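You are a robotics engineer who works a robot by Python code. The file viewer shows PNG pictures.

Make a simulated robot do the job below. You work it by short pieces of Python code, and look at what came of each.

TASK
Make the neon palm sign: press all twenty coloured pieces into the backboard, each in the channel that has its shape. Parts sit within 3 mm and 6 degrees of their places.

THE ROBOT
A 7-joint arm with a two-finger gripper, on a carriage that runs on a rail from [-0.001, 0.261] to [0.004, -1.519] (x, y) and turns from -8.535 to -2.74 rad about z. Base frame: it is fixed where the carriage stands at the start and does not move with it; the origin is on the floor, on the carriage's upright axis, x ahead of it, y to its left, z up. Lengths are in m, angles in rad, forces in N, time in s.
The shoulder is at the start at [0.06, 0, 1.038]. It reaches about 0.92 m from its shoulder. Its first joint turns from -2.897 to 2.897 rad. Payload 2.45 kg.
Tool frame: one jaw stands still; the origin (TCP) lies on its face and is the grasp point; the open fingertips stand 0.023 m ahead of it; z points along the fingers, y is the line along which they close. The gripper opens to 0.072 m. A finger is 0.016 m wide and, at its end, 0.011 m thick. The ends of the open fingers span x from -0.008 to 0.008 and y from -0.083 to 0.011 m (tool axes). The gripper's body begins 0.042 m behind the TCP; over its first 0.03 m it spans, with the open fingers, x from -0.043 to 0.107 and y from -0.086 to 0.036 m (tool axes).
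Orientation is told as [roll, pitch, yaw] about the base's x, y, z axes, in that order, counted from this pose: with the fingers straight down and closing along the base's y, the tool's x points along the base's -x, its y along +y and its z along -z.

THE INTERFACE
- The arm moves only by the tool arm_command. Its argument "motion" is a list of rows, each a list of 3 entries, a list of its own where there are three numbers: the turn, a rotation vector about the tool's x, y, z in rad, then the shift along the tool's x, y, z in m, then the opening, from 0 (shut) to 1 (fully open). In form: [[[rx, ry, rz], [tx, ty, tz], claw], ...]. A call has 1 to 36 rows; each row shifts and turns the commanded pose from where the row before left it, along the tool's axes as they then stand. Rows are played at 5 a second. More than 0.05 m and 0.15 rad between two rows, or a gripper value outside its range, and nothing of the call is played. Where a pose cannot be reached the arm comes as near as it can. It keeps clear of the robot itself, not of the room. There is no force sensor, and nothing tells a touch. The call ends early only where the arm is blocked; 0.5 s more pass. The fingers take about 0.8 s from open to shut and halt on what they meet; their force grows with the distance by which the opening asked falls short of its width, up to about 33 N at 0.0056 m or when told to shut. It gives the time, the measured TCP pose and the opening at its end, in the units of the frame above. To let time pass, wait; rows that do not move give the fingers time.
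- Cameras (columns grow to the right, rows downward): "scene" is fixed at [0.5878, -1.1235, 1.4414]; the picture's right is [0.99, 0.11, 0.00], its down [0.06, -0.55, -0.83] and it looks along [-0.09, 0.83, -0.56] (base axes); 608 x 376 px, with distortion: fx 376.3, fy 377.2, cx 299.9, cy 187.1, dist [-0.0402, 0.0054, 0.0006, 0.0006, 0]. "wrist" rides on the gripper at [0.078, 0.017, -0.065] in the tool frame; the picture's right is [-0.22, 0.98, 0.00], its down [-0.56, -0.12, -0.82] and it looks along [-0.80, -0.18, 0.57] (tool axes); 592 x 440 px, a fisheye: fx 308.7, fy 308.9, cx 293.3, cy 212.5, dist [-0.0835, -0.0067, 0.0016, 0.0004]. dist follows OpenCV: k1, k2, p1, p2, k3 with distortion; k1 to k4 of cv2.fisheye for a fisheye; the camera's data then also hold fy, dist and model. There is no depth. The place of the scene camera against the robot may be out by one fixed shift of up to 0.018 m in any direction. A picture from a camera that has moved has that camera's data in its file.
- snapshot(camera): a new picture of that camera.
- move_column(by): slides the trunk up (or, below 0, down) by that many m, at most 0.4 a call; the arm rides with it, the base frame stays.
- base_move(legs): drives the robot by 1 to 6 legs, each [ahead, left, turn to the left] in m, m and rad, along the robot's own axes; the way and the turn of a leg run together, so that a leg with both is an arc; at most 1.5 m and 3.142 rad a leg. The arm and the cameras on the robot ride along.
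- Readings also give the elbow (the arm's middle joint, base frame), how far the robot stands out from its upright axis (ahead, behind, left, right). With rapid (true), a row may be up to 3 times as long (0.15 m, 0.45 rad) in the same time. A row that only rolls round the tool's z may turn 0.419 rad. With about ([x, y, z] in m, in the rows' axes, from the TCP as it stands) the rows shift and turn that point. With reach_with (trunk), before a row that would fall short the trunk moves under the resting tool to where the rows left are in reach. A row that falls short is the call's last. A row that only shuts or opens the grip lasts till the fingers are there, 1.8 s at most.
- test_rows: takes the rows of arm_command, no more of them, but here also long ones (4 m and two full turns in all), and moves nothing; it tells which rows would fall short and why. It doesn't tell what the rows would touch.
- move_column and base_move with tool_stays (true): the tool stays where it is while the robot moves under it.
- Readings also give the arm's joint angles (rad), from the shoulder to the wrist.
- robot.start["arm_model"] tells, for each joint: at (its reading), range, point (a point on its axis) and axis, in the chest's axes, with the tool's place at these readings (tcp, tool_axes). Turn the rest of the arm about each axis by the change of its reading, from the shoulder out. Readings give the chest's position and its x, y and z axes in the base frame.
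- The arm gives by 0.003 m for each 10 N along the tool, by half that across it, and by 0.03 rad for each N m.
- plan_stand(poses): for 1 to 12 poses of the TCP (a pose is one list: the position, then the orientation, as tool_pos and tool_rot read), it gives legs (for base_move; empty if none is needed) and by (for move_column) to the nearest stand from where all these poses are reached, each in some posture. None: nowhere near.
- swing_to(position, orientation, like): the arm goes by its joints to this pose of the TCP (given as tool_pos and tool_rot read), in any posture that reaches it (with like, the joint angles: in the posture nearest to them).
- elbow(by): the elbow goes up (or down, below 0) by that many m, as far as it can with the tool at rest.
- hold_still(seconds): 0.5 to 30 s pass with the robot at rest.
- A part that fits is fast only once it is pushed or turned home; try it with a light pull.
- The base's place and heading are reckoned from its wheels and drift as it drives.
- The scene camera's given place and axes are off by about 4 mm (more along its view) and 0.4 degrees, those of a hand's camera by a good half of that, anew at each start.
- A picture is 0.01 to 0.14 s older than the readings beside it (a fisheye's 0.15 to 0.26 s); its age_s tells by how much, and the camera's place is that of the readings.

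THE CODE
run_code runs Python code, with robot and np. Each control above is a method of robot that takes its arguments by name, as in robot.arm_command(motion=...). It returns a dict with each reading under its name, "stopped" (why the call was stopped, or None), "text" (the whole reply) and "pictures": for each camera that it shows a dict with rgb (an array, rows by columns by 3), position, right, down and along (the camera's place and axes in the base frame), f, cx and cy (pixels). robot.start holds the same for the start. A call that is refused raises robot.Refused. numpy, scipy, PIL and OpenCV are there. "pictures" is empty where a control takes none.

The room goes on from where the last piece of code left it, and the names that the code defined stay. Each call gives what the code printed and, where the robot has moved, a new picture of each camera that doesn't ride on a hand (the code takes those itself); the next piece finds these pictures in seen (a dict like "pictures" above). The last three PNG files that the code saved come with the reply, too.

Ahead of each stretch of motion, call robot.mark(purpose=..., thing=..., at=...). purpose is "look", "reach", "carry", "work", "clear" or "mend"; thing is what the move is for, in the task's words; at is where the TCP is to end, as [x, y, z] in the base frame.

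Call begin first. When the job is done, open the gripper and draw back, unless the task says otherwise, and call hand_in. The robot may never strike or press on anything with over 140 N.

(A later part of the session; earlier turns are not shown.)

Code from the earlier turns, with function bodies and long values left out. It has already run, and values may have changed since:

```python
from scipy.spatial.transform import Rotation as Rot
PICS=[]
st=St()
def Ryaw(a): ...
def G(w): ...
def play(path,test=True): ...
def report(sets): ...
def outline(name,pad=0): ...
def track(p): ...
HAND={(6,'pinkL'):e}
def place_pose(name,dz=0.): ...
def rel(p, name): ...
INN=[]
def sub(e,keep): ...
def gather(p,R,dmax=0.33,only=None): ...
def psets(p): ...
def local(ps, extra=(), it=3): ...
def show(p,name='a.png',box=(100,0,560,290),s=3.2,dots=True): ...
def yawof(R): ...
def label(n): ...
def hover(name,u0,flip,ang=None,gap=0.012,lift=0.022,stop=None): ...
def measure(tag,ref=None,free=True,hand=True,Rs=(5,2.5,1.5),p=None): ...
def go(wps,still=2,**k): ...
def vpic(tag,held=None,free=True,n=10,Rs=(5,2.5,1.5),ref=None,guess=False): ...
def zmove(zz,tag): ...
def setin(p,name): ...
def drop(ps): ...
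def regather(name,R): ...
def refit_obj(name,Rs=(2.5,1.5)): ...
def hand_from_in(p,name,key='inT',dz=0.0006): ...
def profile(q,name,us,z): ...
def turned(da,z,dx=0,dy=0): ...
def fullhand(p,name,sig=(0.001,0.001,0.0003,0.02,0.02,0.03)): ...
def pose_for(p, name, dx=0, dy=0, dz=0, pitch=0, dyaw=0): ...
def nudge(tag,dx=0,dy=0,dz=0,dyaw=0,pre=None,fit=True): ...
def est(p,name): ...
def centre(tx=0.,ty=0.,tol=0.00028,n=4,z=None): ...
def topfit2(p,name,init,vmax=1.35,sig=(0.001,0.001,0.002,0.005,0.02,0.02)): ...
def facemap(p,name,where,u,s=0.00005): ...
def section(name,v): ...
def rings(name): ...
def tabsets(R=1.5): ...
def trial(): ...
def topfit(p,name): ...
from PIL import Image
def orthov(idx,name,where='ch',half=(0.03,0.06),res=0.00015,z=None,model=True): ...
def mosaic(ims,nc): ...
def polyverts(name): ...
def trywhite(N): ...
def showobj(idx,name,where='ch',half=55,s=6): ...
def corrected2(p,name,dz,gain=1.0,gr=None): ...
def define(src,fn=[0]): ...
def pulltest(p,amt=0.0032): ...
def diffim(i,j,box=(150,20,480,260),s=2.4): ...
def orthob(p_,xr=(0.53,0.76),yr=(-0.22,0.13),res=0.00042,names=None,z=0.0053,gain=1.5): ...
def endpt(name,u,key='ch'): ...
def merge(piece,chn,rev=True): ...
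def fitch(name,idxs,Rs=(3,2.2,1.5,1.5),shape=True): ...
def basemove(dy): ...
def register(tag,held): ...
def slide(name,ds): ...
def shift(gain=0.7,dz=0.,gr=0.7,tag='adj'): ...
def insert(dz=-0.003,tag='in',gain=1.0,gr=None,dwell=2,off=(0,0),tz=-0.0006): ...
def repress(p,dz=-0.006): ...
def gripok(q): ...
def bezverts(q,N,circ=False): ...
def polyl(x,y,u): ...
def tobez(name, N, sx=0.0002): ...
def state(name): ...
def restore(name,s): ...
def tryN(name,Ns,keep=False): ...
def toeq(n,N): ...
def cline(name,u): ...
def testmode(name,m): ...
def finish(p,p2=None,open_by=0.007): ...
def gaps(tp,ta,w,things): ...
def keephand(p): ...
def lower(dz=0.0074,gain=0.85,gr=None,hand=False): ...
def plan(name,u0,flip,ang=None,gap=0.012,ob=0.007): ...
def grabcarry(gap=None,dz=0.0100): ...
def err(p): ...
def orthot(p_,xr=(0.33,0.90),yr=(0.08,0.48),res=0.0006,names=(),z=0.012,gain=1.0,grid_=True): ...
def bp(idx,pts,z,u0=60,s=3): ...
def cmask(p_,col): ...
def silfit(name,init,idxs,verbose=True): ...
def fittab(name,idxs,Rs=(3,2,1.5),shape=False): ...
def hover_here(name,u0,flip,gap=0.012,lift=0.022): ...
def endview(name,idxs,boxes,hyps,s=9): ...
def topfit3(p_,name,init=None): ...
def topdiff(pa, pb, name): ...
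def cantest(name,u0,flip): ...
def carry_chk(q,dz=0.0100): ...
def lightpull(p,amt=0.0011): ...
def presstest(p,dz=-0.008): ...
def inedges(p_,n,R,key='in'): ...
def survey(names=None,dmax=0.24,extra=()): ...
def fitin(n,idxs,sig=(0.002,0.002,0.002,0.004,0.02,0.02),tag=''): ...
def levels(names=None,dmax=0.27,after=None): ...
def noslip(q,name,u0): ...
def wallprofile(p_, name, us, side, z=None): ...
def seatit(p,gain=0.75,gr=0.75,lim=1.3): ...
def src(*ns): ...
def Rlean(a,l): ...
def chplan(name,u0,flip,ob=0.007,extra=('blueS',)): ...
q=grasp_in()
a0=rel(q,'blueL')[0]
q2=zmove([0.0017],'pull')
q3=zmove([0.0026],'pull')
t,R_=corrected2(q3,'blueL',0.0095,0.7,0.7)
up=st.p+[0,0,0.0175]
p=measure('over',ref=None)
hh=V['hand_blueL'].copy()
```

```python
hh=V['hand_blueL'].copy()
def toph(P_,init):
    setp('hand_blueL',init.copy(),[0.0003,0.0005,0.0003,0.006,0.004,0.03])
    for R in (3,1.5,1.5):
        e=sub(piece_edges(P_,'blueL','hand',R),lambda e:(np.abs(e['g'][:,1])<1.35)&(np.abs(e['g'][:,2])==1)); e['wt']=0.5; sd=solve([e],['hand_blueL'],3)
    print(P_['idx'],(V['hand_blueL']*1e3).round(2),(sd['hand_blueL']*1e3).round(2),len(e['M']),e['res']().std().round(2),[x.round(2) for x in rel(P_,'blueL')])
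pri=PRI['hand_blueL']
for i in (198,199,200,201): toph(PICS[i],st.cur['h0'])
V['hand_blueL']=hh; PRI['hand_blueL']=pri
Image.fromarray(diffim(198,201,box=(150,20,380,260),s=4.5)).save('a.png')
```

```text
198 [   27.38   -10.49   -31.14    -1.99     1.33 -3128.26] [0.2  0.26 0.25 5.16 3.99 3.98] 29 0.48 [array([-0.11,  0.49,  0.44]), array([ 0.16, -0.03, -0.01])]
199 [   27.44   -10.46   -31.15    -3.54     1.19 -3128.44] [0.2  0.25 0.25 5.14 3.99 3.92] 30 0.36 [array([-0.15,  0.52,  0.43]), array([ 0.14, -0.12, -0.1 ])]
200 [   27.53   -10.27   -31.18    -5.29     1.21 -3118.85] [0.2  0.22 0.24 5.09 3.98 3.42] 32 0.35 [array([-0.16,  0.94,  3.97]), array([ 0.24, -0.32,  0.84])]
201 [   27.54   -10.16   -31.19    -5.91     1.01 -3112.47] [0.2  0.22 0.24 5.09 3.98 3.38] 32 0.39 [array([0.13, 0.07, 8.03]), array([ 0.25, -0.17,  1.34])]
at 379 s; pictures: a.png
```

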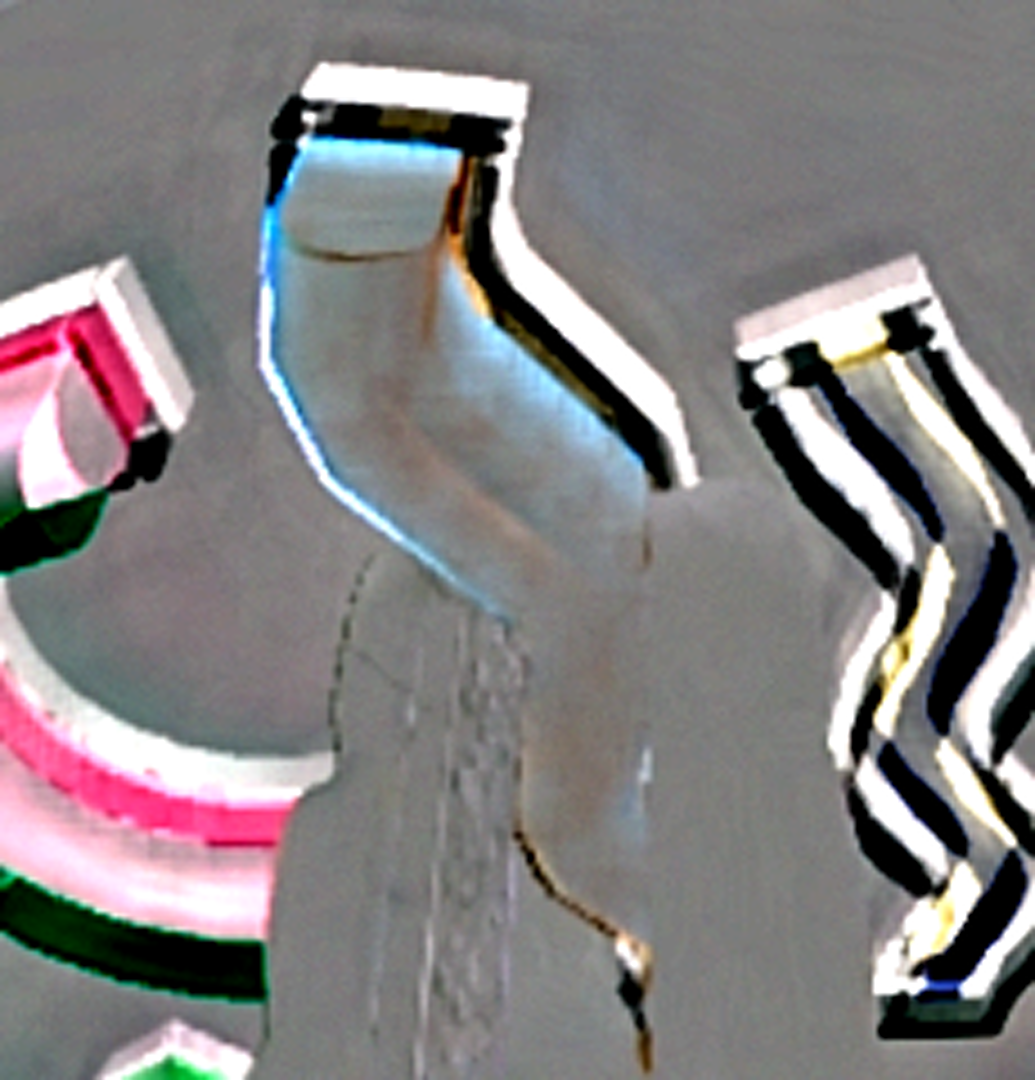

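```python
HAND.pop((p['idx'],'blueL'),None); V['hand_blueL'][1]+=0.00025; PRI['hand_blueL']=(V['hand_blueL'].copy(),PRI['hand_blueL'][1]); print(rel(p,'blueL'))
t,R_=corrected2(p,'blueL',0.0074,0.8,0.85)
play([((st.p+t)/2,rv(0.6*Rot.from_matrix(R_@st.R.T).as_rotvec())@st.R,0.)]+[(t,R_,0.)]*3)
p=measure('low',ref=p,Rs=(4,2.2,1.5),hand=False); hh=V['hand_blueL'].copy(); pri=PRI['hand_blueL']; toph(p,hh); V['hand_blueL']=hh; PRI['hand_blueL']=pri
show(p,box=(100,10,500,290),s=3.6)
```

```text
(array([ 0.1628, -0.2133,  8.0305]), array([ 0.2136, -0.1333,  1.2803]))
t 379.6 meas [ 0.486  -0.2889  0.8902] rpy [ 0.17 -0.06 88.81] w 0.0131 | meas-cmd mm [-1.1 -2.  -1.4] deg [-0.41 -0.42  0.26] | q [1.148, 0.932, 0.785, 1.689, -1.101, 1.037, -1.85] chest z 1.037 stopped None
(202, 'blueL', 49, -0.03, 0.09) 
piece in channel mm [ 0.29 -0.59  7.68] deg [-0.27 -0.23  0.24] track [-1.1 -3.7 -0.5] hand [   27.5    -9.9   -31.2    -4.9     2.  -3113.4] n 803
202 [   27.67    -9.95   -31.13    -8.03     1.38 -3109.33] [0.2  0.22 0.24 5.09 3.99 3.43] 31 0.36 [array([ 0.14, -0.52,  7.73]), array([-0.25, -0.34,  0.47])]
at 380 s; pictures: scene, a.png
```

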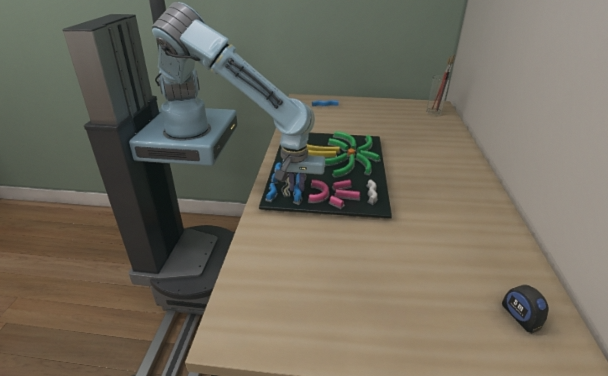

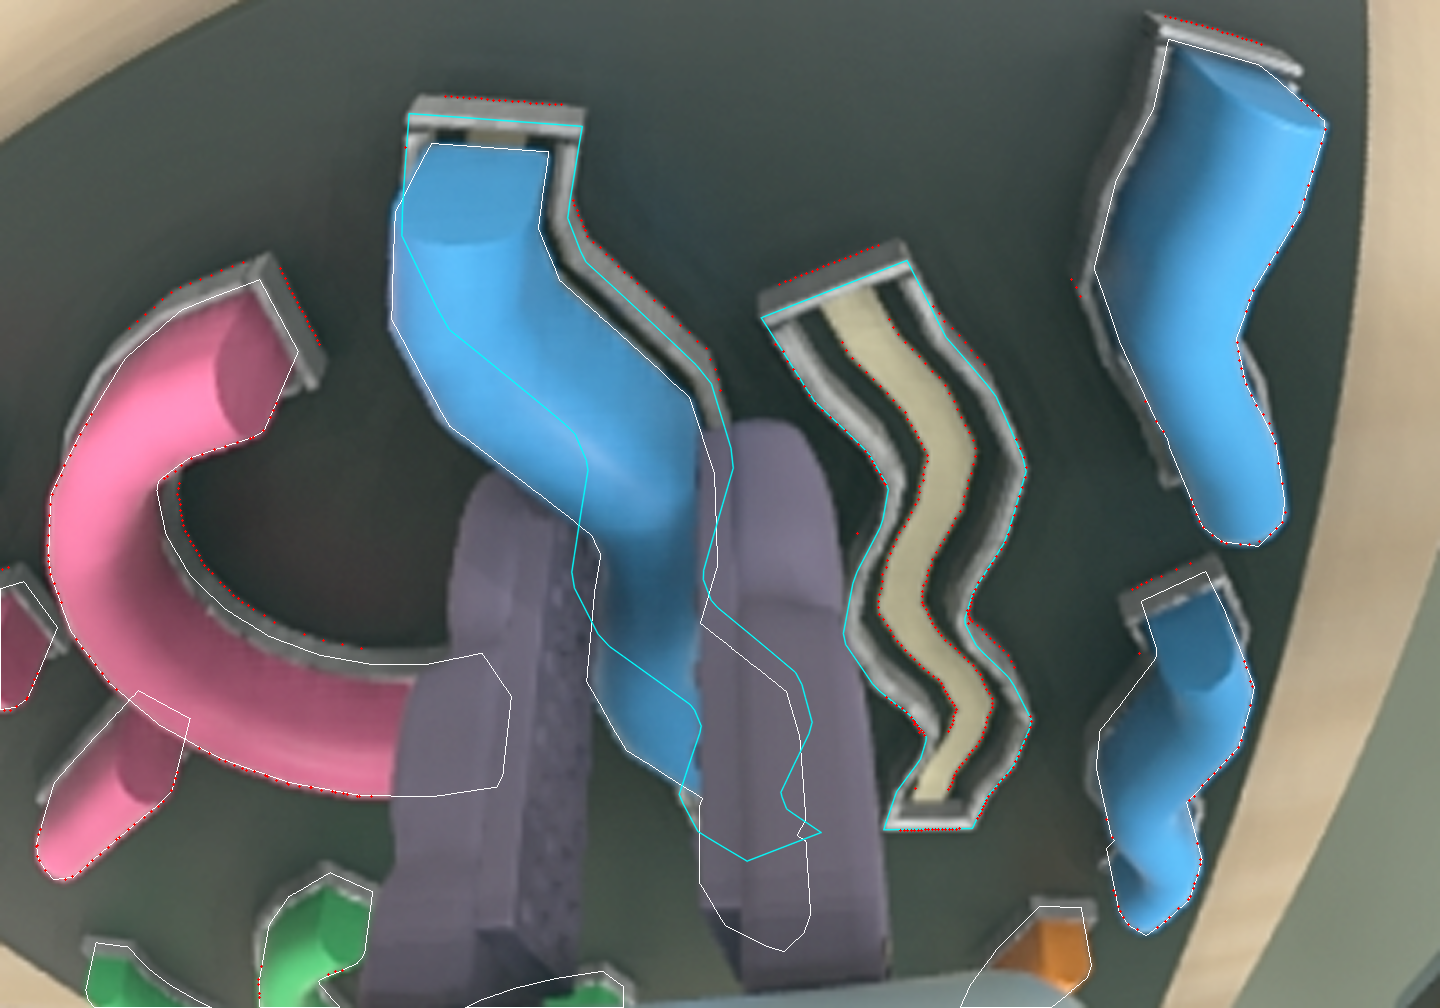

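```python
V['hand_blueL'][5]+=0.0025; V['hand_blueL'][1]+=0.00007; V['hand_blueL'][0]+=0.0001; PRI['hand_blueL']=(V['hand_blueL'].copy(),PRI['hand_blueL'][1]); print(rel(p,'blueL'))
p=shift(0.8,-0.0007,0.85); hh=V['hand_blueL'].copy(); pri=PRI['hand_blueL']; toph(p,hh); V['hand_blueL']=hh; PRI['hand_blueL']=pri; print(err(p))
```

```text
(array([ 0.1858, -0.6619,  7.6803]), array([-0.2678, -0.2307,  0.3817]))
t 380.3 meas [ 0.4858 -0.2889  0.8914] rpy [-0.23 -0.63 88.35] w 0.0131 | meas-cmd mm [-1.6 -2.1  0.5] deg [-0.05 -0.6   0.12] | q [1.154, 0.935, 0.791, 1.689, -1.094, 1.031, -1.845] chest z 1.037 stopped None
in-hand change [-0.1 -0.3  0.  -1.5  0.1 -1.7]
(203, 'blueL', 52, -0.05, 0.09) (203, 'blueL', 70, -0.16, 0.42) 
piece in channel mm [-0.83  0.82  7.79] deg [ 0.18  0.26 -0.23] track [-0.7 -2.9 -0.1] hand [   27.5   -10.1   -31.2    -6.4     2.1 -3112.6] n 878
203 [   27.59   -10.04   -31.16    -8.29     1.41 -3110.3 ] [0.2  0.2  0.23 5.03 3.98 3.03] 34 0.36 [array([-0.91,  0.78,  7.81]), array([ 0.2 ,  0.19, -0.1 ])]
(np.float64(1.1664598516256033), np.float64(0.3016573708623185))
at 380 s; pictures: scene
```

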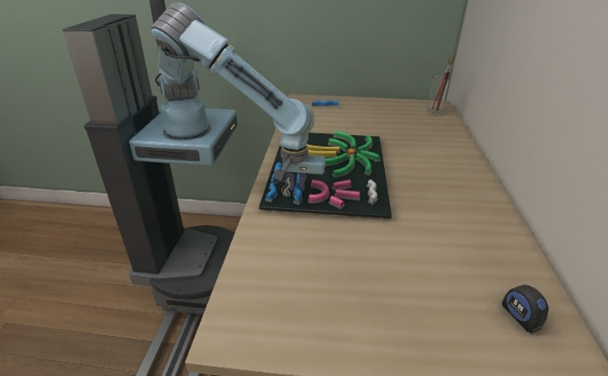

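```python
p=insert(dz=-0.004,gain=0.6,gr=0.4,off=(0,0.16)); topfit(p,'blueL'); hh=V['hand_blueL'].copy(); pri=PRI['hand_blueL']; toph(p,hh); V['hand_blueL']=hh; PRI['hand_blueL']=pri
show(p,box=(100,10,500,290),s=3.6)
```

```text
t 381.8 meas [ 0.4867 -0.2903  0.8836] rpy [-0.34 -0.46 88.06] w 0.0131 | meas-cmd mm [-0.5 -3.1  3.8] deg [-0.13 -0.78 -0.26] | q [1.148, 0.946, 0.78, 1.691, -1.1, 1.016, -1.833] chest z 1.0371 stopped None
(204, 'blueL', 50, -0.01, 0.11) 
piece in channel mm [-0.07  0.6   0.49] deg [ 0.25  0.15 -0.33] track [-0.8 -3.2  3.8] hand [   27.5   -10.1   -31.2    -6.4     2.1 -3112.6] n 806
204 in_blueL [-0.36  0.75  0.13  4.69  3.29 -1.17] sd [0.7 0.5 0.6 4.9 9.9 7.3] n 33 res 0.07 0.33
        +end z -0.1 -end z 0.4  +end y 0.66 -end y 0.84
204 [   27.57   -10.06   -31.25    -7.34     1.84 -3108.25] [0.2  0.2  0.23 5.01 3.98 3.05] 34 0.32 [array([-0.13,  0.58,  0.41]), array([ 0.26,  0.11, -0.08])]
at 382 s; pictures: scene, a.png
```

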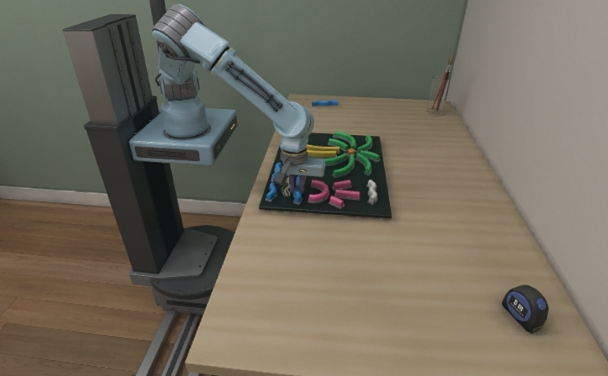

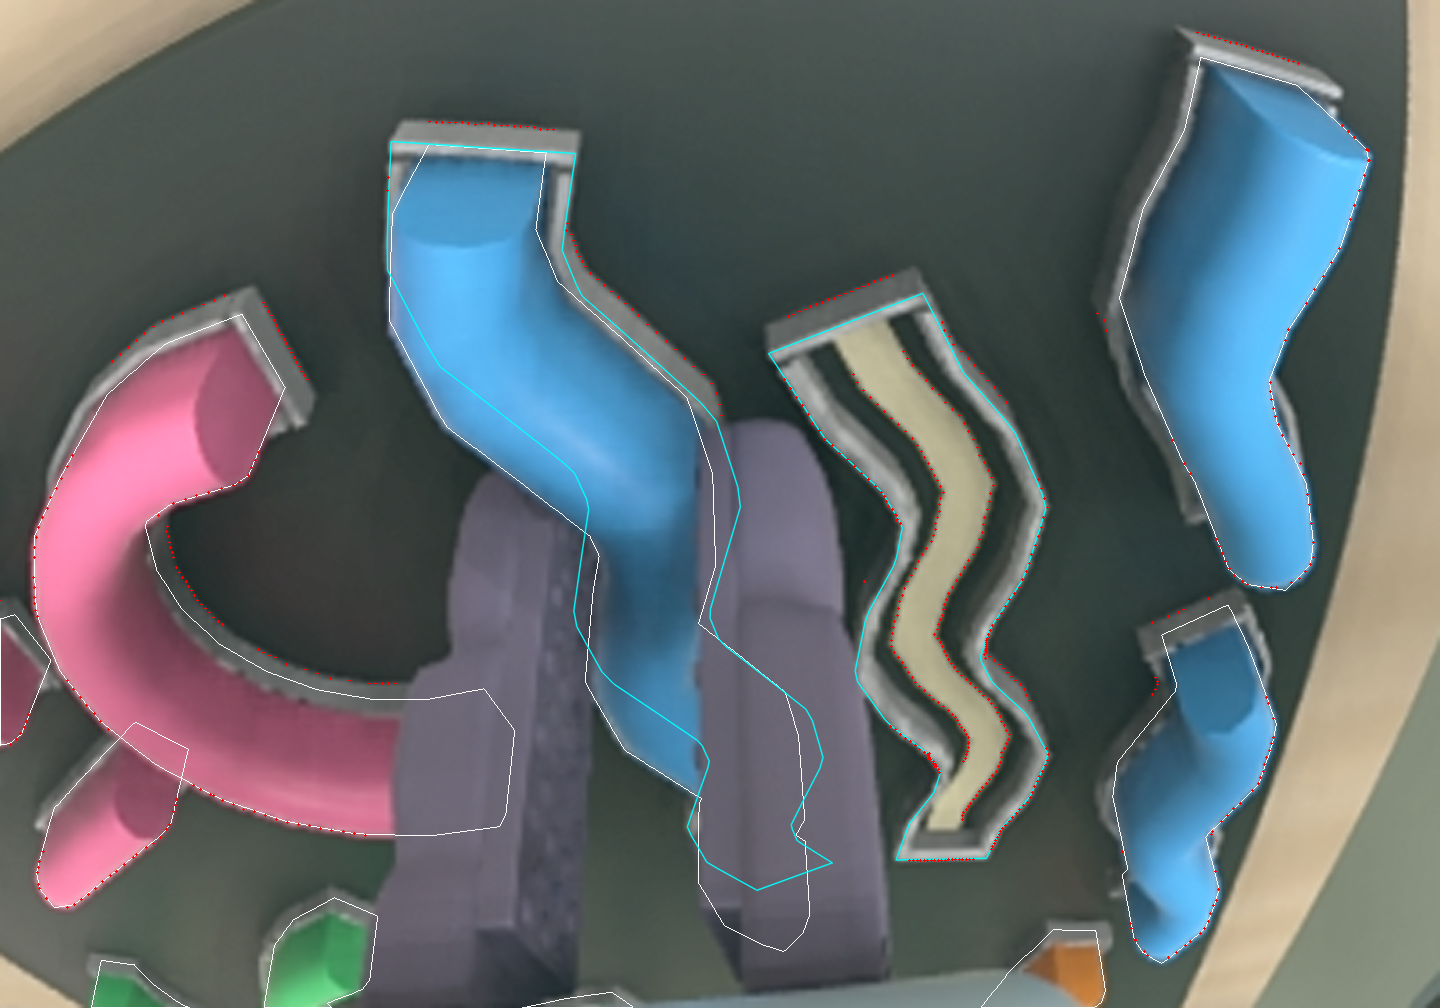

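```python
p2=lightpull(p,0.0009); hh=V['hand_blueL'].copy(); pri=PRI['hand_blueL']; toph(p2,hh); V['hand_blueL']=hh; PRI['hand_blueL']=pri
Image.fromarray(diffim(p['idx'],p2['idx'],box=(100,10,500,290),s=3)).save('a.png')
```

```text
t 382.7 meas [ 0.4867 -0.2903  0.8836] rpy [-0.11 -0.52 88.12] w 0.0131 | meas-cmd mm [-0.5 -3.1 -1.6] deg [-0.06 -0.56 -0.2 ] | q [1.148, 0.944, 0.78, 1.691, -1.098, 1.014, -1.833] chest z 1.0369 stopped None
(205, 'blueL', 49, -0.02, 0.1) 
piece in channel mm [-0.08  0.58  0.5 ] deg [ 0.2   0.14 -0.31] track [-0.7 -3.2 -1.6] hand [   27.5   -10.1   -31.2    -6.4     2.1 -3112.6] n 802
MOVED [-0.   -0.01  0.02]
205 [   27.59   -10.02   -31.22    -7.89     1.76 -3107.09] [0.2  0.22 0.24 5.07 3.98 3.42] 33 0.35 [array([-0.16,  0.53,  0.46]), array([0.22, 0.09, 0.01])]
at 383 s; pictures: scene, a.png
```

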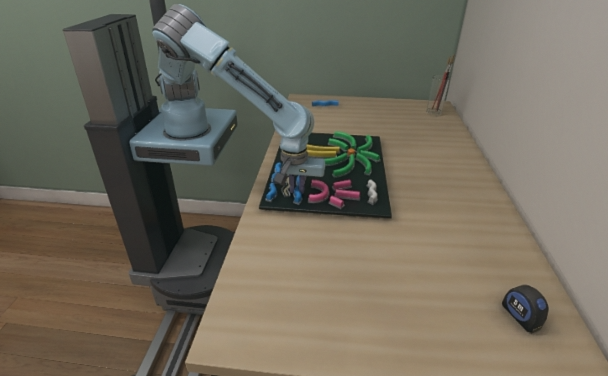

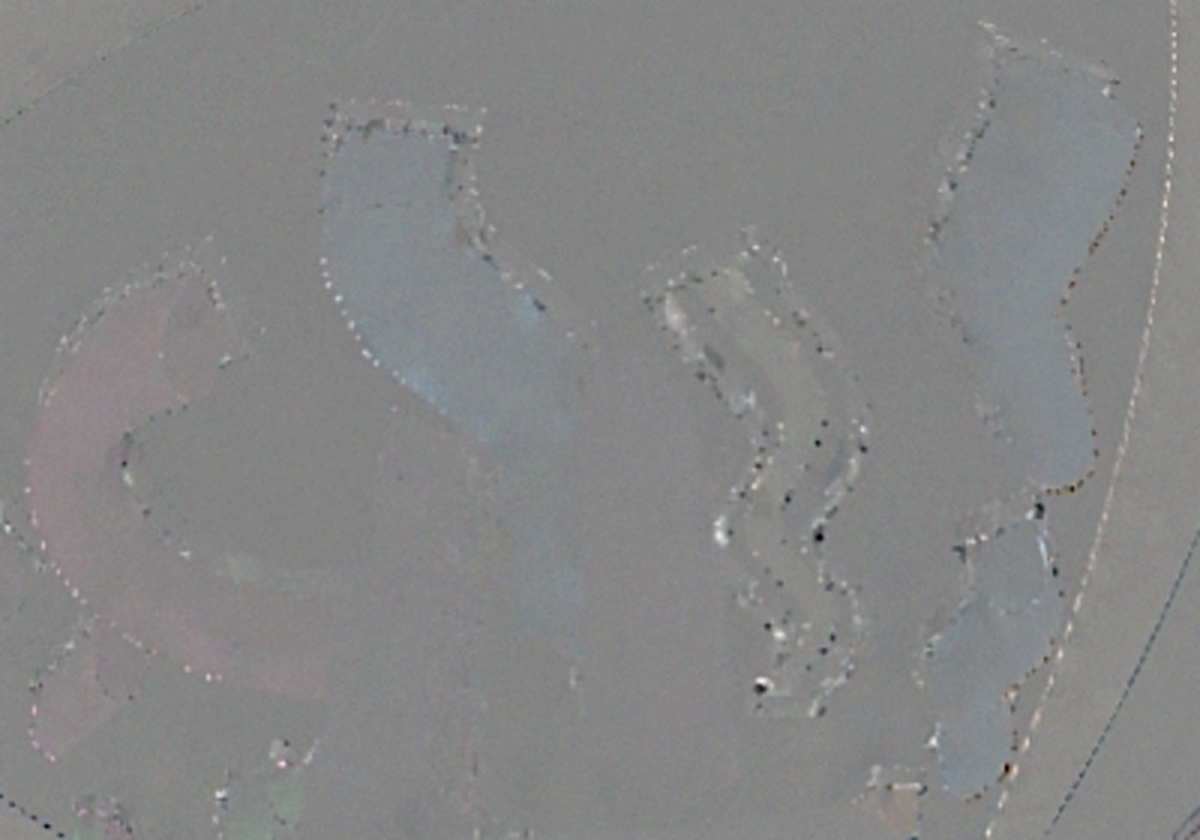

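```python
plan('blueX',-0.5,True,ob=0.005)
finish(p2,open_by=0.006)
p=hover('blueX',-0.5,True); show(p,box=(60,0,560,330),s=3)
```

```text
blueX grasp [0.5554 0.4245 0.8696] 13 w 14.0 {} | place [ 0.4518 -0.2205  0.8832] 91 {('blueM', 'fixed'): np.float64(5.3)}
t 384.1 meas [ 0.4845 -0.2907  0.9004] rpy [-0.34 -0.46 88.06] w 0.019 | meas-cmd mm [-1.5 -3.5  2.1] deg [-0.13 -0.78 -0.26] | q [1.161, 0.916, 0.792, 1.693, -1.079, 1.038, -1.859] chest z 1.037 stopped None
t 389.0 meas [0.5555 0.4234 0.8895] rpy [-0.17 -0.29 12.72] w 0.0254 | meas-cmd mm [ 1.7 -5.6 -2. ] deg [-0.1  -0.32 -0.35] | q [-0.368, 1.004, 0.557, 1.332, -0.887, 1.131, 0.501] chest z 1.0372 stopped None
(206, 'blueX', 89, -0.01, 0.35) 
tool - grasp [ 0.2241  1.2015 19.1678] yaw -0.32 track [ 1.6053 -3.2534 -2.7221]
at 389 s; pictures: scene, a.png
```

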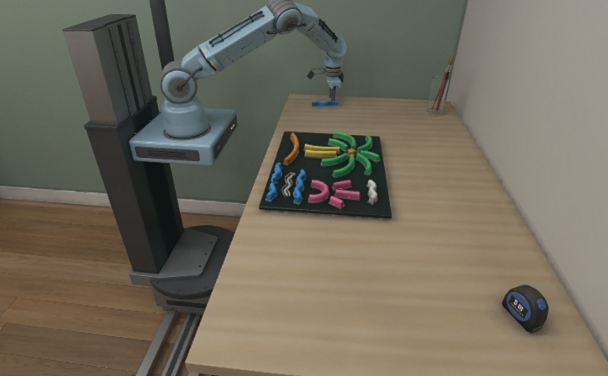

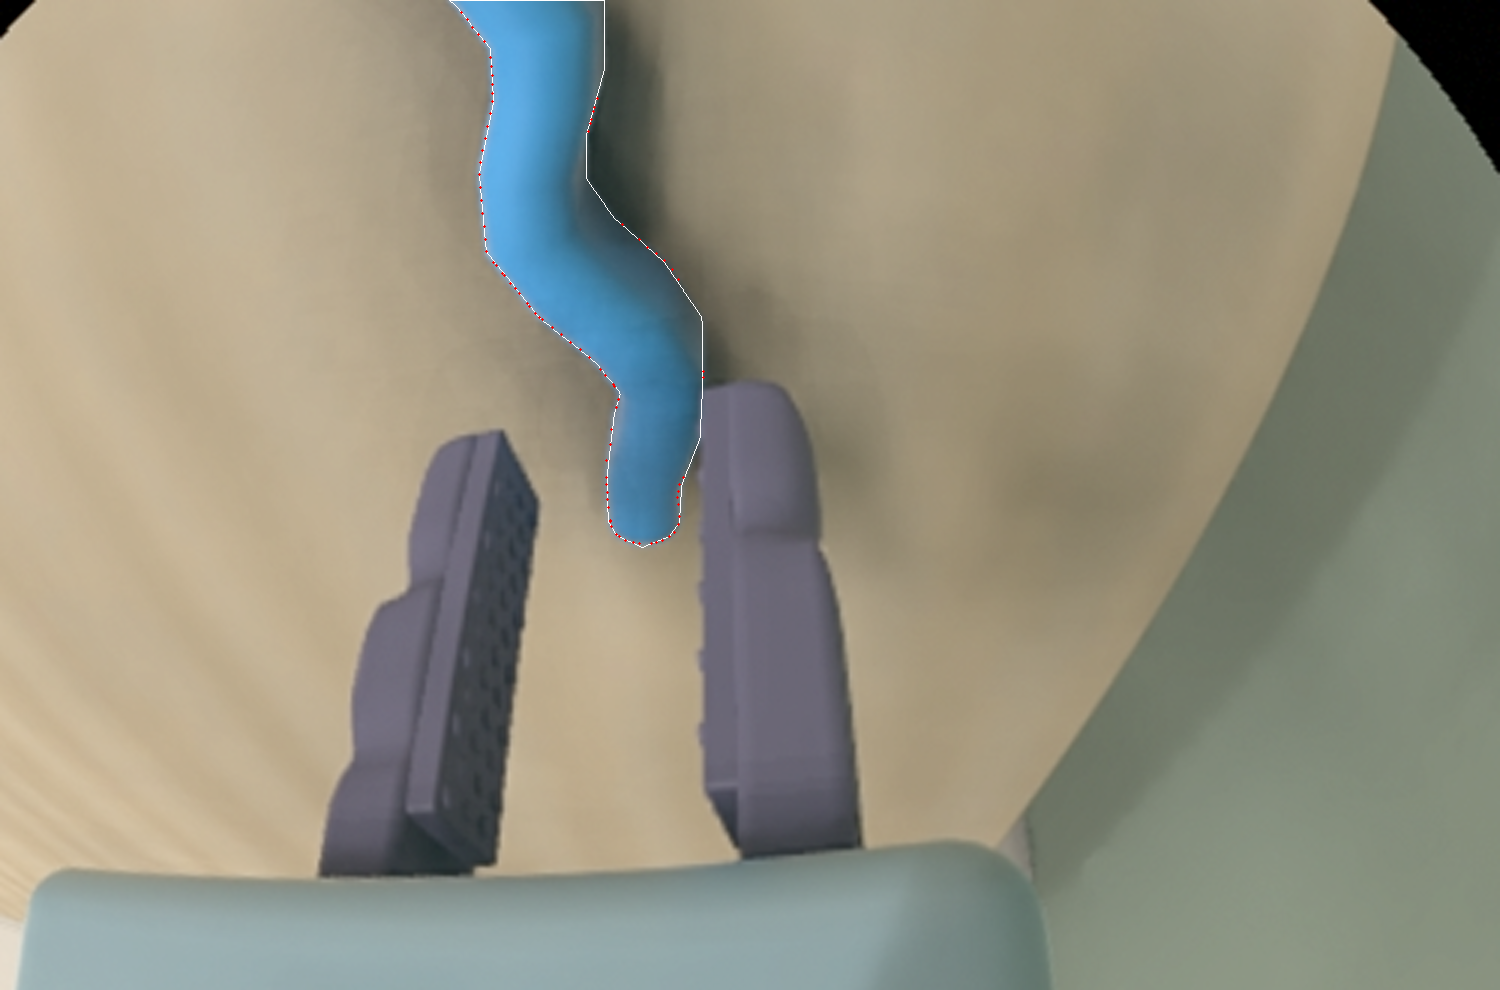

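```python
TIP=0.0084
p=grabcarry(dz=0.0105); TIP=0.008; print(tipcorners('blueX'))
```

```text
t 390.6 meas [0.5574 0.4252 0.8703] rpy [-0.11 -0.34 13.29] w 0.0135 | meas-cmd mm [ 3.  -2.9 -1. ] deg [-0.18 -0.68 -0.1 ] | q [-0.363, 1.044, 0.572, 1.325, -0.923, 1.112, 0.524] chest z 1.037 stopped None
(207, 'flat', 4, -0.0, 0.01) (207, 'blueX', 61, 0.03, 0.26) (207, 'link', 6, 0.25, 0.92) 
hand [ -28.7443  -13.3131  -30.4519    6.8938   -5.2173 3224.8324] sd [0.1354 0.0981 0.1973 3.118  7.0826 1.6544] planned [ -28.0173  -11.2432  -31.4       0.        0.     3131.4096]
t 395.5 meas [ 0.4529 -0.2179  0.893 ] rpy [-0.52 -0.11 85.03] w 0.0135 | meas-cmd mm [-0.2 -2.3 -0.9] deg [-0.17 -0.33 -0.38] | q [1.145, 0.824, 0.799, 1.962, -1.107, 0.86, -1.532] chest z 1.0373 stopped None
in-hand change [ 0.   0.1 -0.   3.7 -0.8 -4.5]
(208, 'blueX', 69, -0.09, 0.18) (208, 'blueX', 59, -0.01, 0.35) 
piece in channel mm [0.01 1.05 9.19] deg [ 0.32 -0.28 -0.63] track [-0.2 -3.1 -2.1] hand [ -28.7  -13.2  -30.5   10.7   -6.  3220.3] n 515
with the first in-hand pose [array([0.03, 1.15, 9.22]), array([ 0.36, -0.15, -0.38])]
[[-37.6 -10.3   7.7]
 [-36.5   3.6   7.7]
 [-21.7 -11.6   7.6]
 [-20.6   2.4   7.6]]
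at 396 s; pictures: scene, a.png
```

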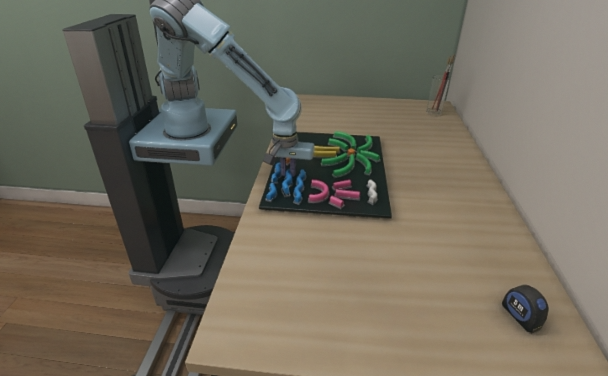

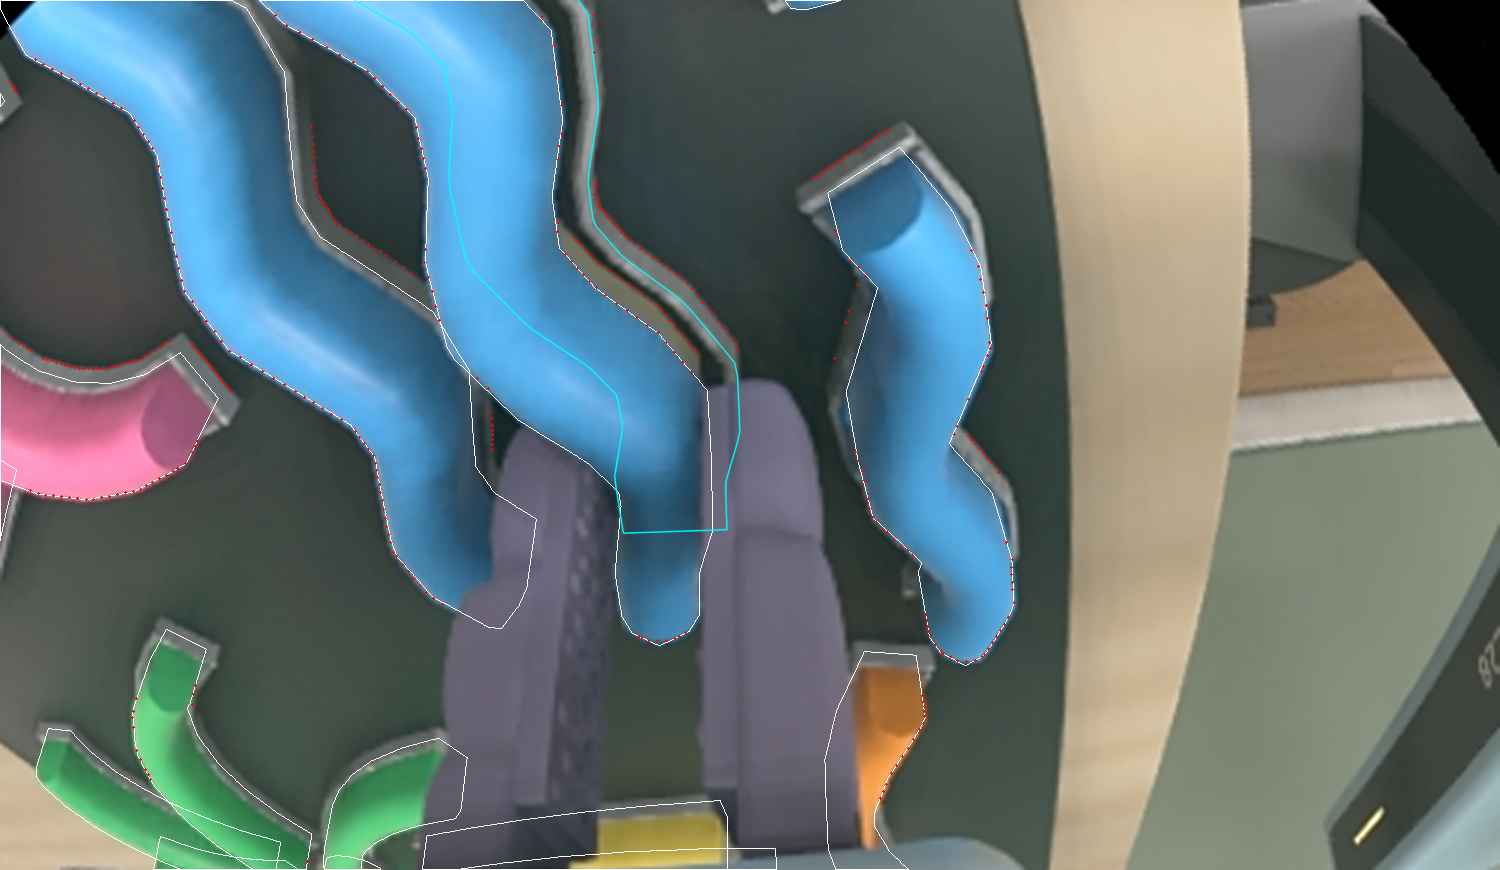

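```python
V['hand_blueX']=(V['hand_blueX']+st.cur['h0'])/2; print(rel(p,'blueX'))
p=lower(0.0076,0.65,0.65,hand=True); show(p,box=(100,0,460,240),s=4); print(err(p)); hh=V['hand_blueX'].copy(); V['hand_blueX']=st.cur['h0'].copy(); print('with the first in-hand pose',[x.round(2) for x in rel(p,'blueX')]); V['hand_blueX']=hh
```

```text
(array([0.0196, 1.103 , 9.2039]), array([ 0.3409, -0.2114, -0.5054]))
t 396.4 meas [ 0.4512 -0.2186  0.8904] rpy [-0.34 -0.17 85.49] w 0.0135 | meas-cmd mm [-1.2 -2.9 -1.5] deg [-0.23 -0.38 -0.25] | q [1.148, 0.826, 0.798, 1.967, -1.11, 0.855, -1.538] chest z 1.0373 stopped None
in-hand change [-0.1  0.1 -0.   1.5 -0.3 -1.3]
(209, 'blueX', 47, -0.11, 0.15) (209, 'blueX', 71, 0.0, 0.24) 
piece in channel mm [-0.03 -0.68  8.09] deg [ 0.35 -0.24 -0.08] track [-1.4 -3.  -1.2] hand [ -28.8  -13.2  -30.5   10.3   -6.  3221.2] n 518
(np.float64(0.6796822379605164), np.float64(0.08256678412689503))
with the first in-hand pose [array([-0.08, -0.54,  8.12]), array([ 0.38, -0.12,  0.13])]
at 396 s; pictures: scene, a.png
```

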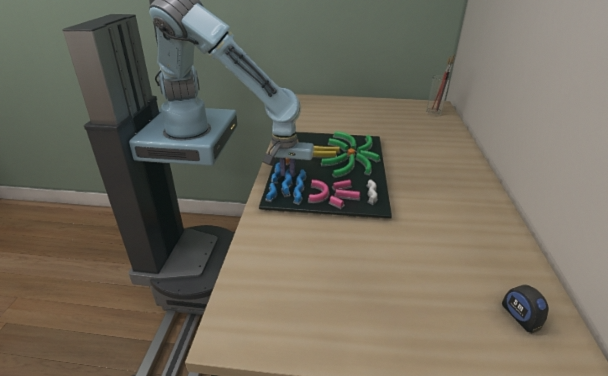

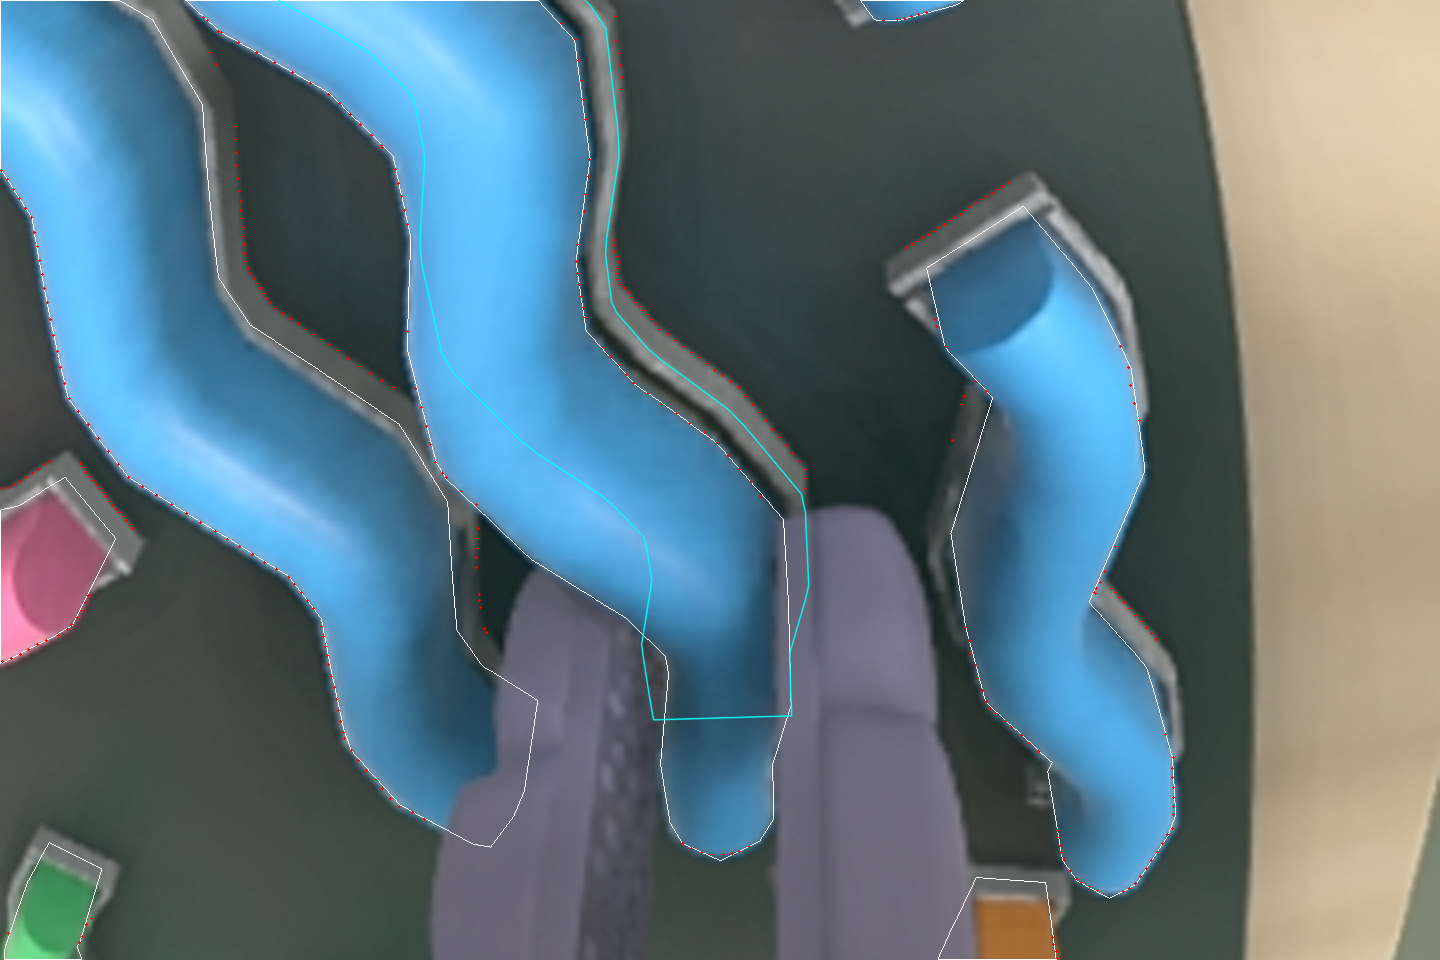

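```python
p,ok=seatit(p,gain=0.65); show(p,box=(100,0,460,240),s=4)
```

```text
t 397.9 meas [ 0.451  -0.2198  0.8841] rpy [-0.46 -0.11 85.49] w 0.0135 | meas-cmd mm [-1.9 -4.   4.2] deg [-0.3  -0.49 -0.25] | q [1.136, 0.836, 0.784, 1.967, -1.121, 0.84, -1.52] chest z 1.0374 stopped None
(210, 'blueX', 45, -0.13, 0.17) 
piece in channel mm [-0.29 -0.1   1.11] deg [ 0.36 -0.37 -0.08] track [-1.3 -2.5  3.7] hand [ -28.8  -13.2  -30.5   10.3   -6.  3221.2] n 456
210 in_blueX [-0.24 -0.04  1.05  6.18 -6.38 -3.12] sd [0.4 0.3 0.7 4.9 9.  4.3] n 36 res 0.02 0.24
        +end z 1.4 -end z 0.7  +end y -0.23 -end y 0.14
t 398.8 meas [ 0.451  -0.22    0.8843] rpy [-0.34 -0.29 85.6 ] w 0.0135 | meas-cmd mm [-1.9 -4.2 -1.3] deg [-0.12 -0.39 -0.14] | q [1.14, 0.834, 0.785, 1.969, -1.115, 0.841, -1.525] chest z 1.0372 stopped None
(211, 'blueX', 46, -0.12, 0.16) 
piece in channel mm [-0.18 -0.06  1.18] deg [ 0.32 -0.2  -0.  ] track [-1.3 -2.7 -1.8] hand [ -28.8  -13.2  -30.5   10.3   -6.  3221.2] n 456
MOVED [0.11 0.04 0.08]
HELD
at 399 s; pictures: scene, a.png
```

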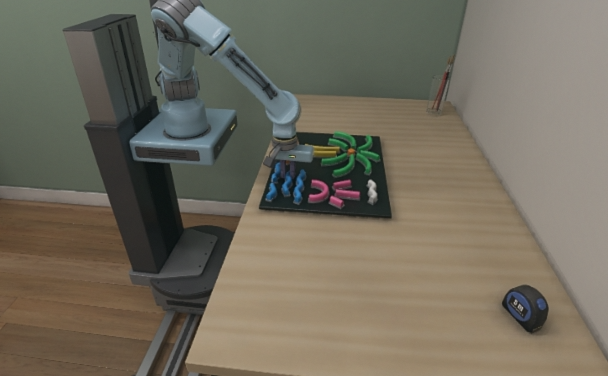

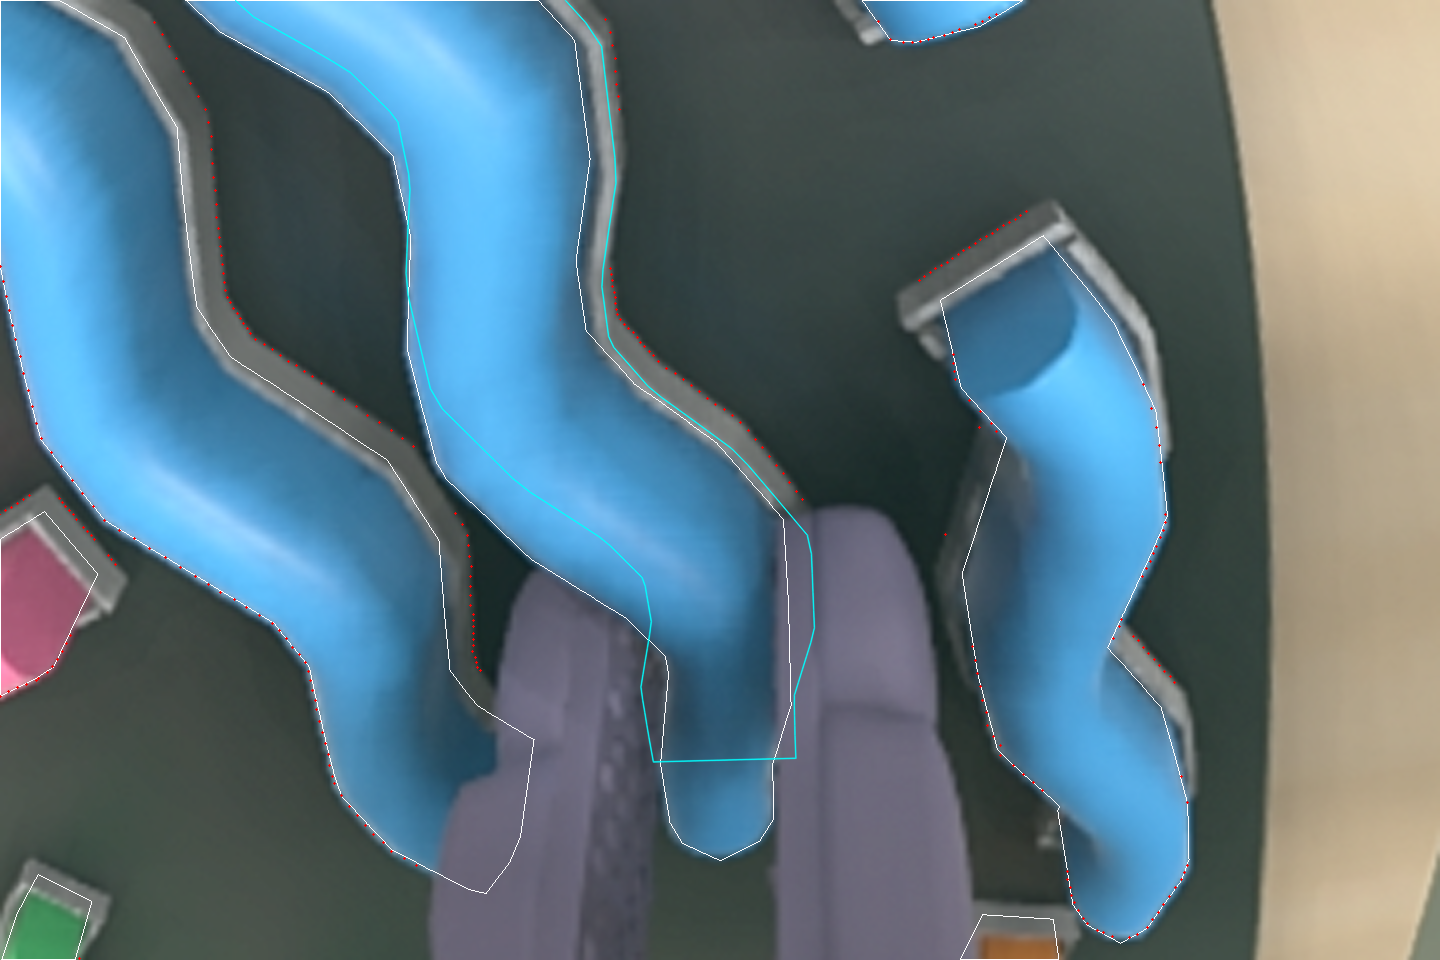

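```python
R_,t_=toolpose(p); print(gaps(t_,yawof(R_),st.cur['w']+0.005,{n:place2(outline(n),V['ch_'+n],0) for n in INN}))
finish(p,open_by=0.005)
tgt=np.array([0.398,-0.262,0.922]); robot.mark(purpose='clear',thing=label('blueX'),at=tgt.tolist())
a=st.p.copy(); a[2]=0.912
go([(a,None,None,0.02),(tgt,Ryaw(np.radians(80)),G(0.045),0.03)],still=2)
pf=vpic('after'); local([pf]); gather(pf,1.5); local([pf]); report(psets(pf)); show(pf,box=(20,0,560,290),s=2.8)
levels(['blueX','blueS','blueL','blueM','isl','sun'],after=pf['idx']-1)
```

```text
{('blueM', 'fixed'): np.float64(4.7), ('blueL', 'moving'): np.float64(4.9)}
t 400.2 meas [ 0.4505 -0.2173  0.8996] rpy [-0.46 -0.29 85.6 ] w 0.0185 | meas-cmd mm [-1.2 -1.6  1. ] deg [-0.12 -0.51 -0.14] | q [1.157, 0.806, 0.808, 1.97, -1.091, 0.866, -1.559] chest z 1.0373 stopped None
t 401.7 meas [ 0.3974 -0.2636  0.9216] rpy [-0.23 -0.11 79.64] w 0.0444 | meas-cmd mm [-0.6 -1.6 -0.4] deg [ 0.07 -0.25 -0.36] | q [1.33, 0.749, 0.833, 2.002, -1.045, 0.887, -1.637] chest z 1.0378 stopped None
(212, 'blueL', 30, 0.06, 0.1) (212, 'blueX', 51, 0.01, 0.09) (212, 'blueM', 15, -0.05, 0.07) (212, 'blueS', 51, -0.03, 0.12) (212, 'pinkL', 11, 0.01, 0.16) (212, 'pinkM', 20, 0.08, 0.37) (212, 'pinkS', 20, 0.05, 0.18) (212, 'blueL', 49, -0.0, 0.19) (212, 'sun', 45, 0.04, 0.14) (212, 'blueX', 32, 0.01, 0.22) (212, 'blueM', 25, -0.02, 0.26) (212, 'blueS', 37, 0.07, 0.25) 
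blueX  z 1.00 +- 0.17  xy [0.01 0.02] [(212, 1.0)]
blueS  z 1.03 +- 0.17  xy [0.03 0.03] [(212, 1.0)]
blueL  z 0.90 +- 0.11  xy [-0.    0.02] [(212, 0.9)]
blueM  z 0.88 +- 0.21  xy [-0.02 -0.03] [(212, 0.9)]
isl no views
sun    z 0.83 +- 0.12  xy [0.04 0.01] [(212, 0.8)]
at 402 s; pictures: scene, a.png
```

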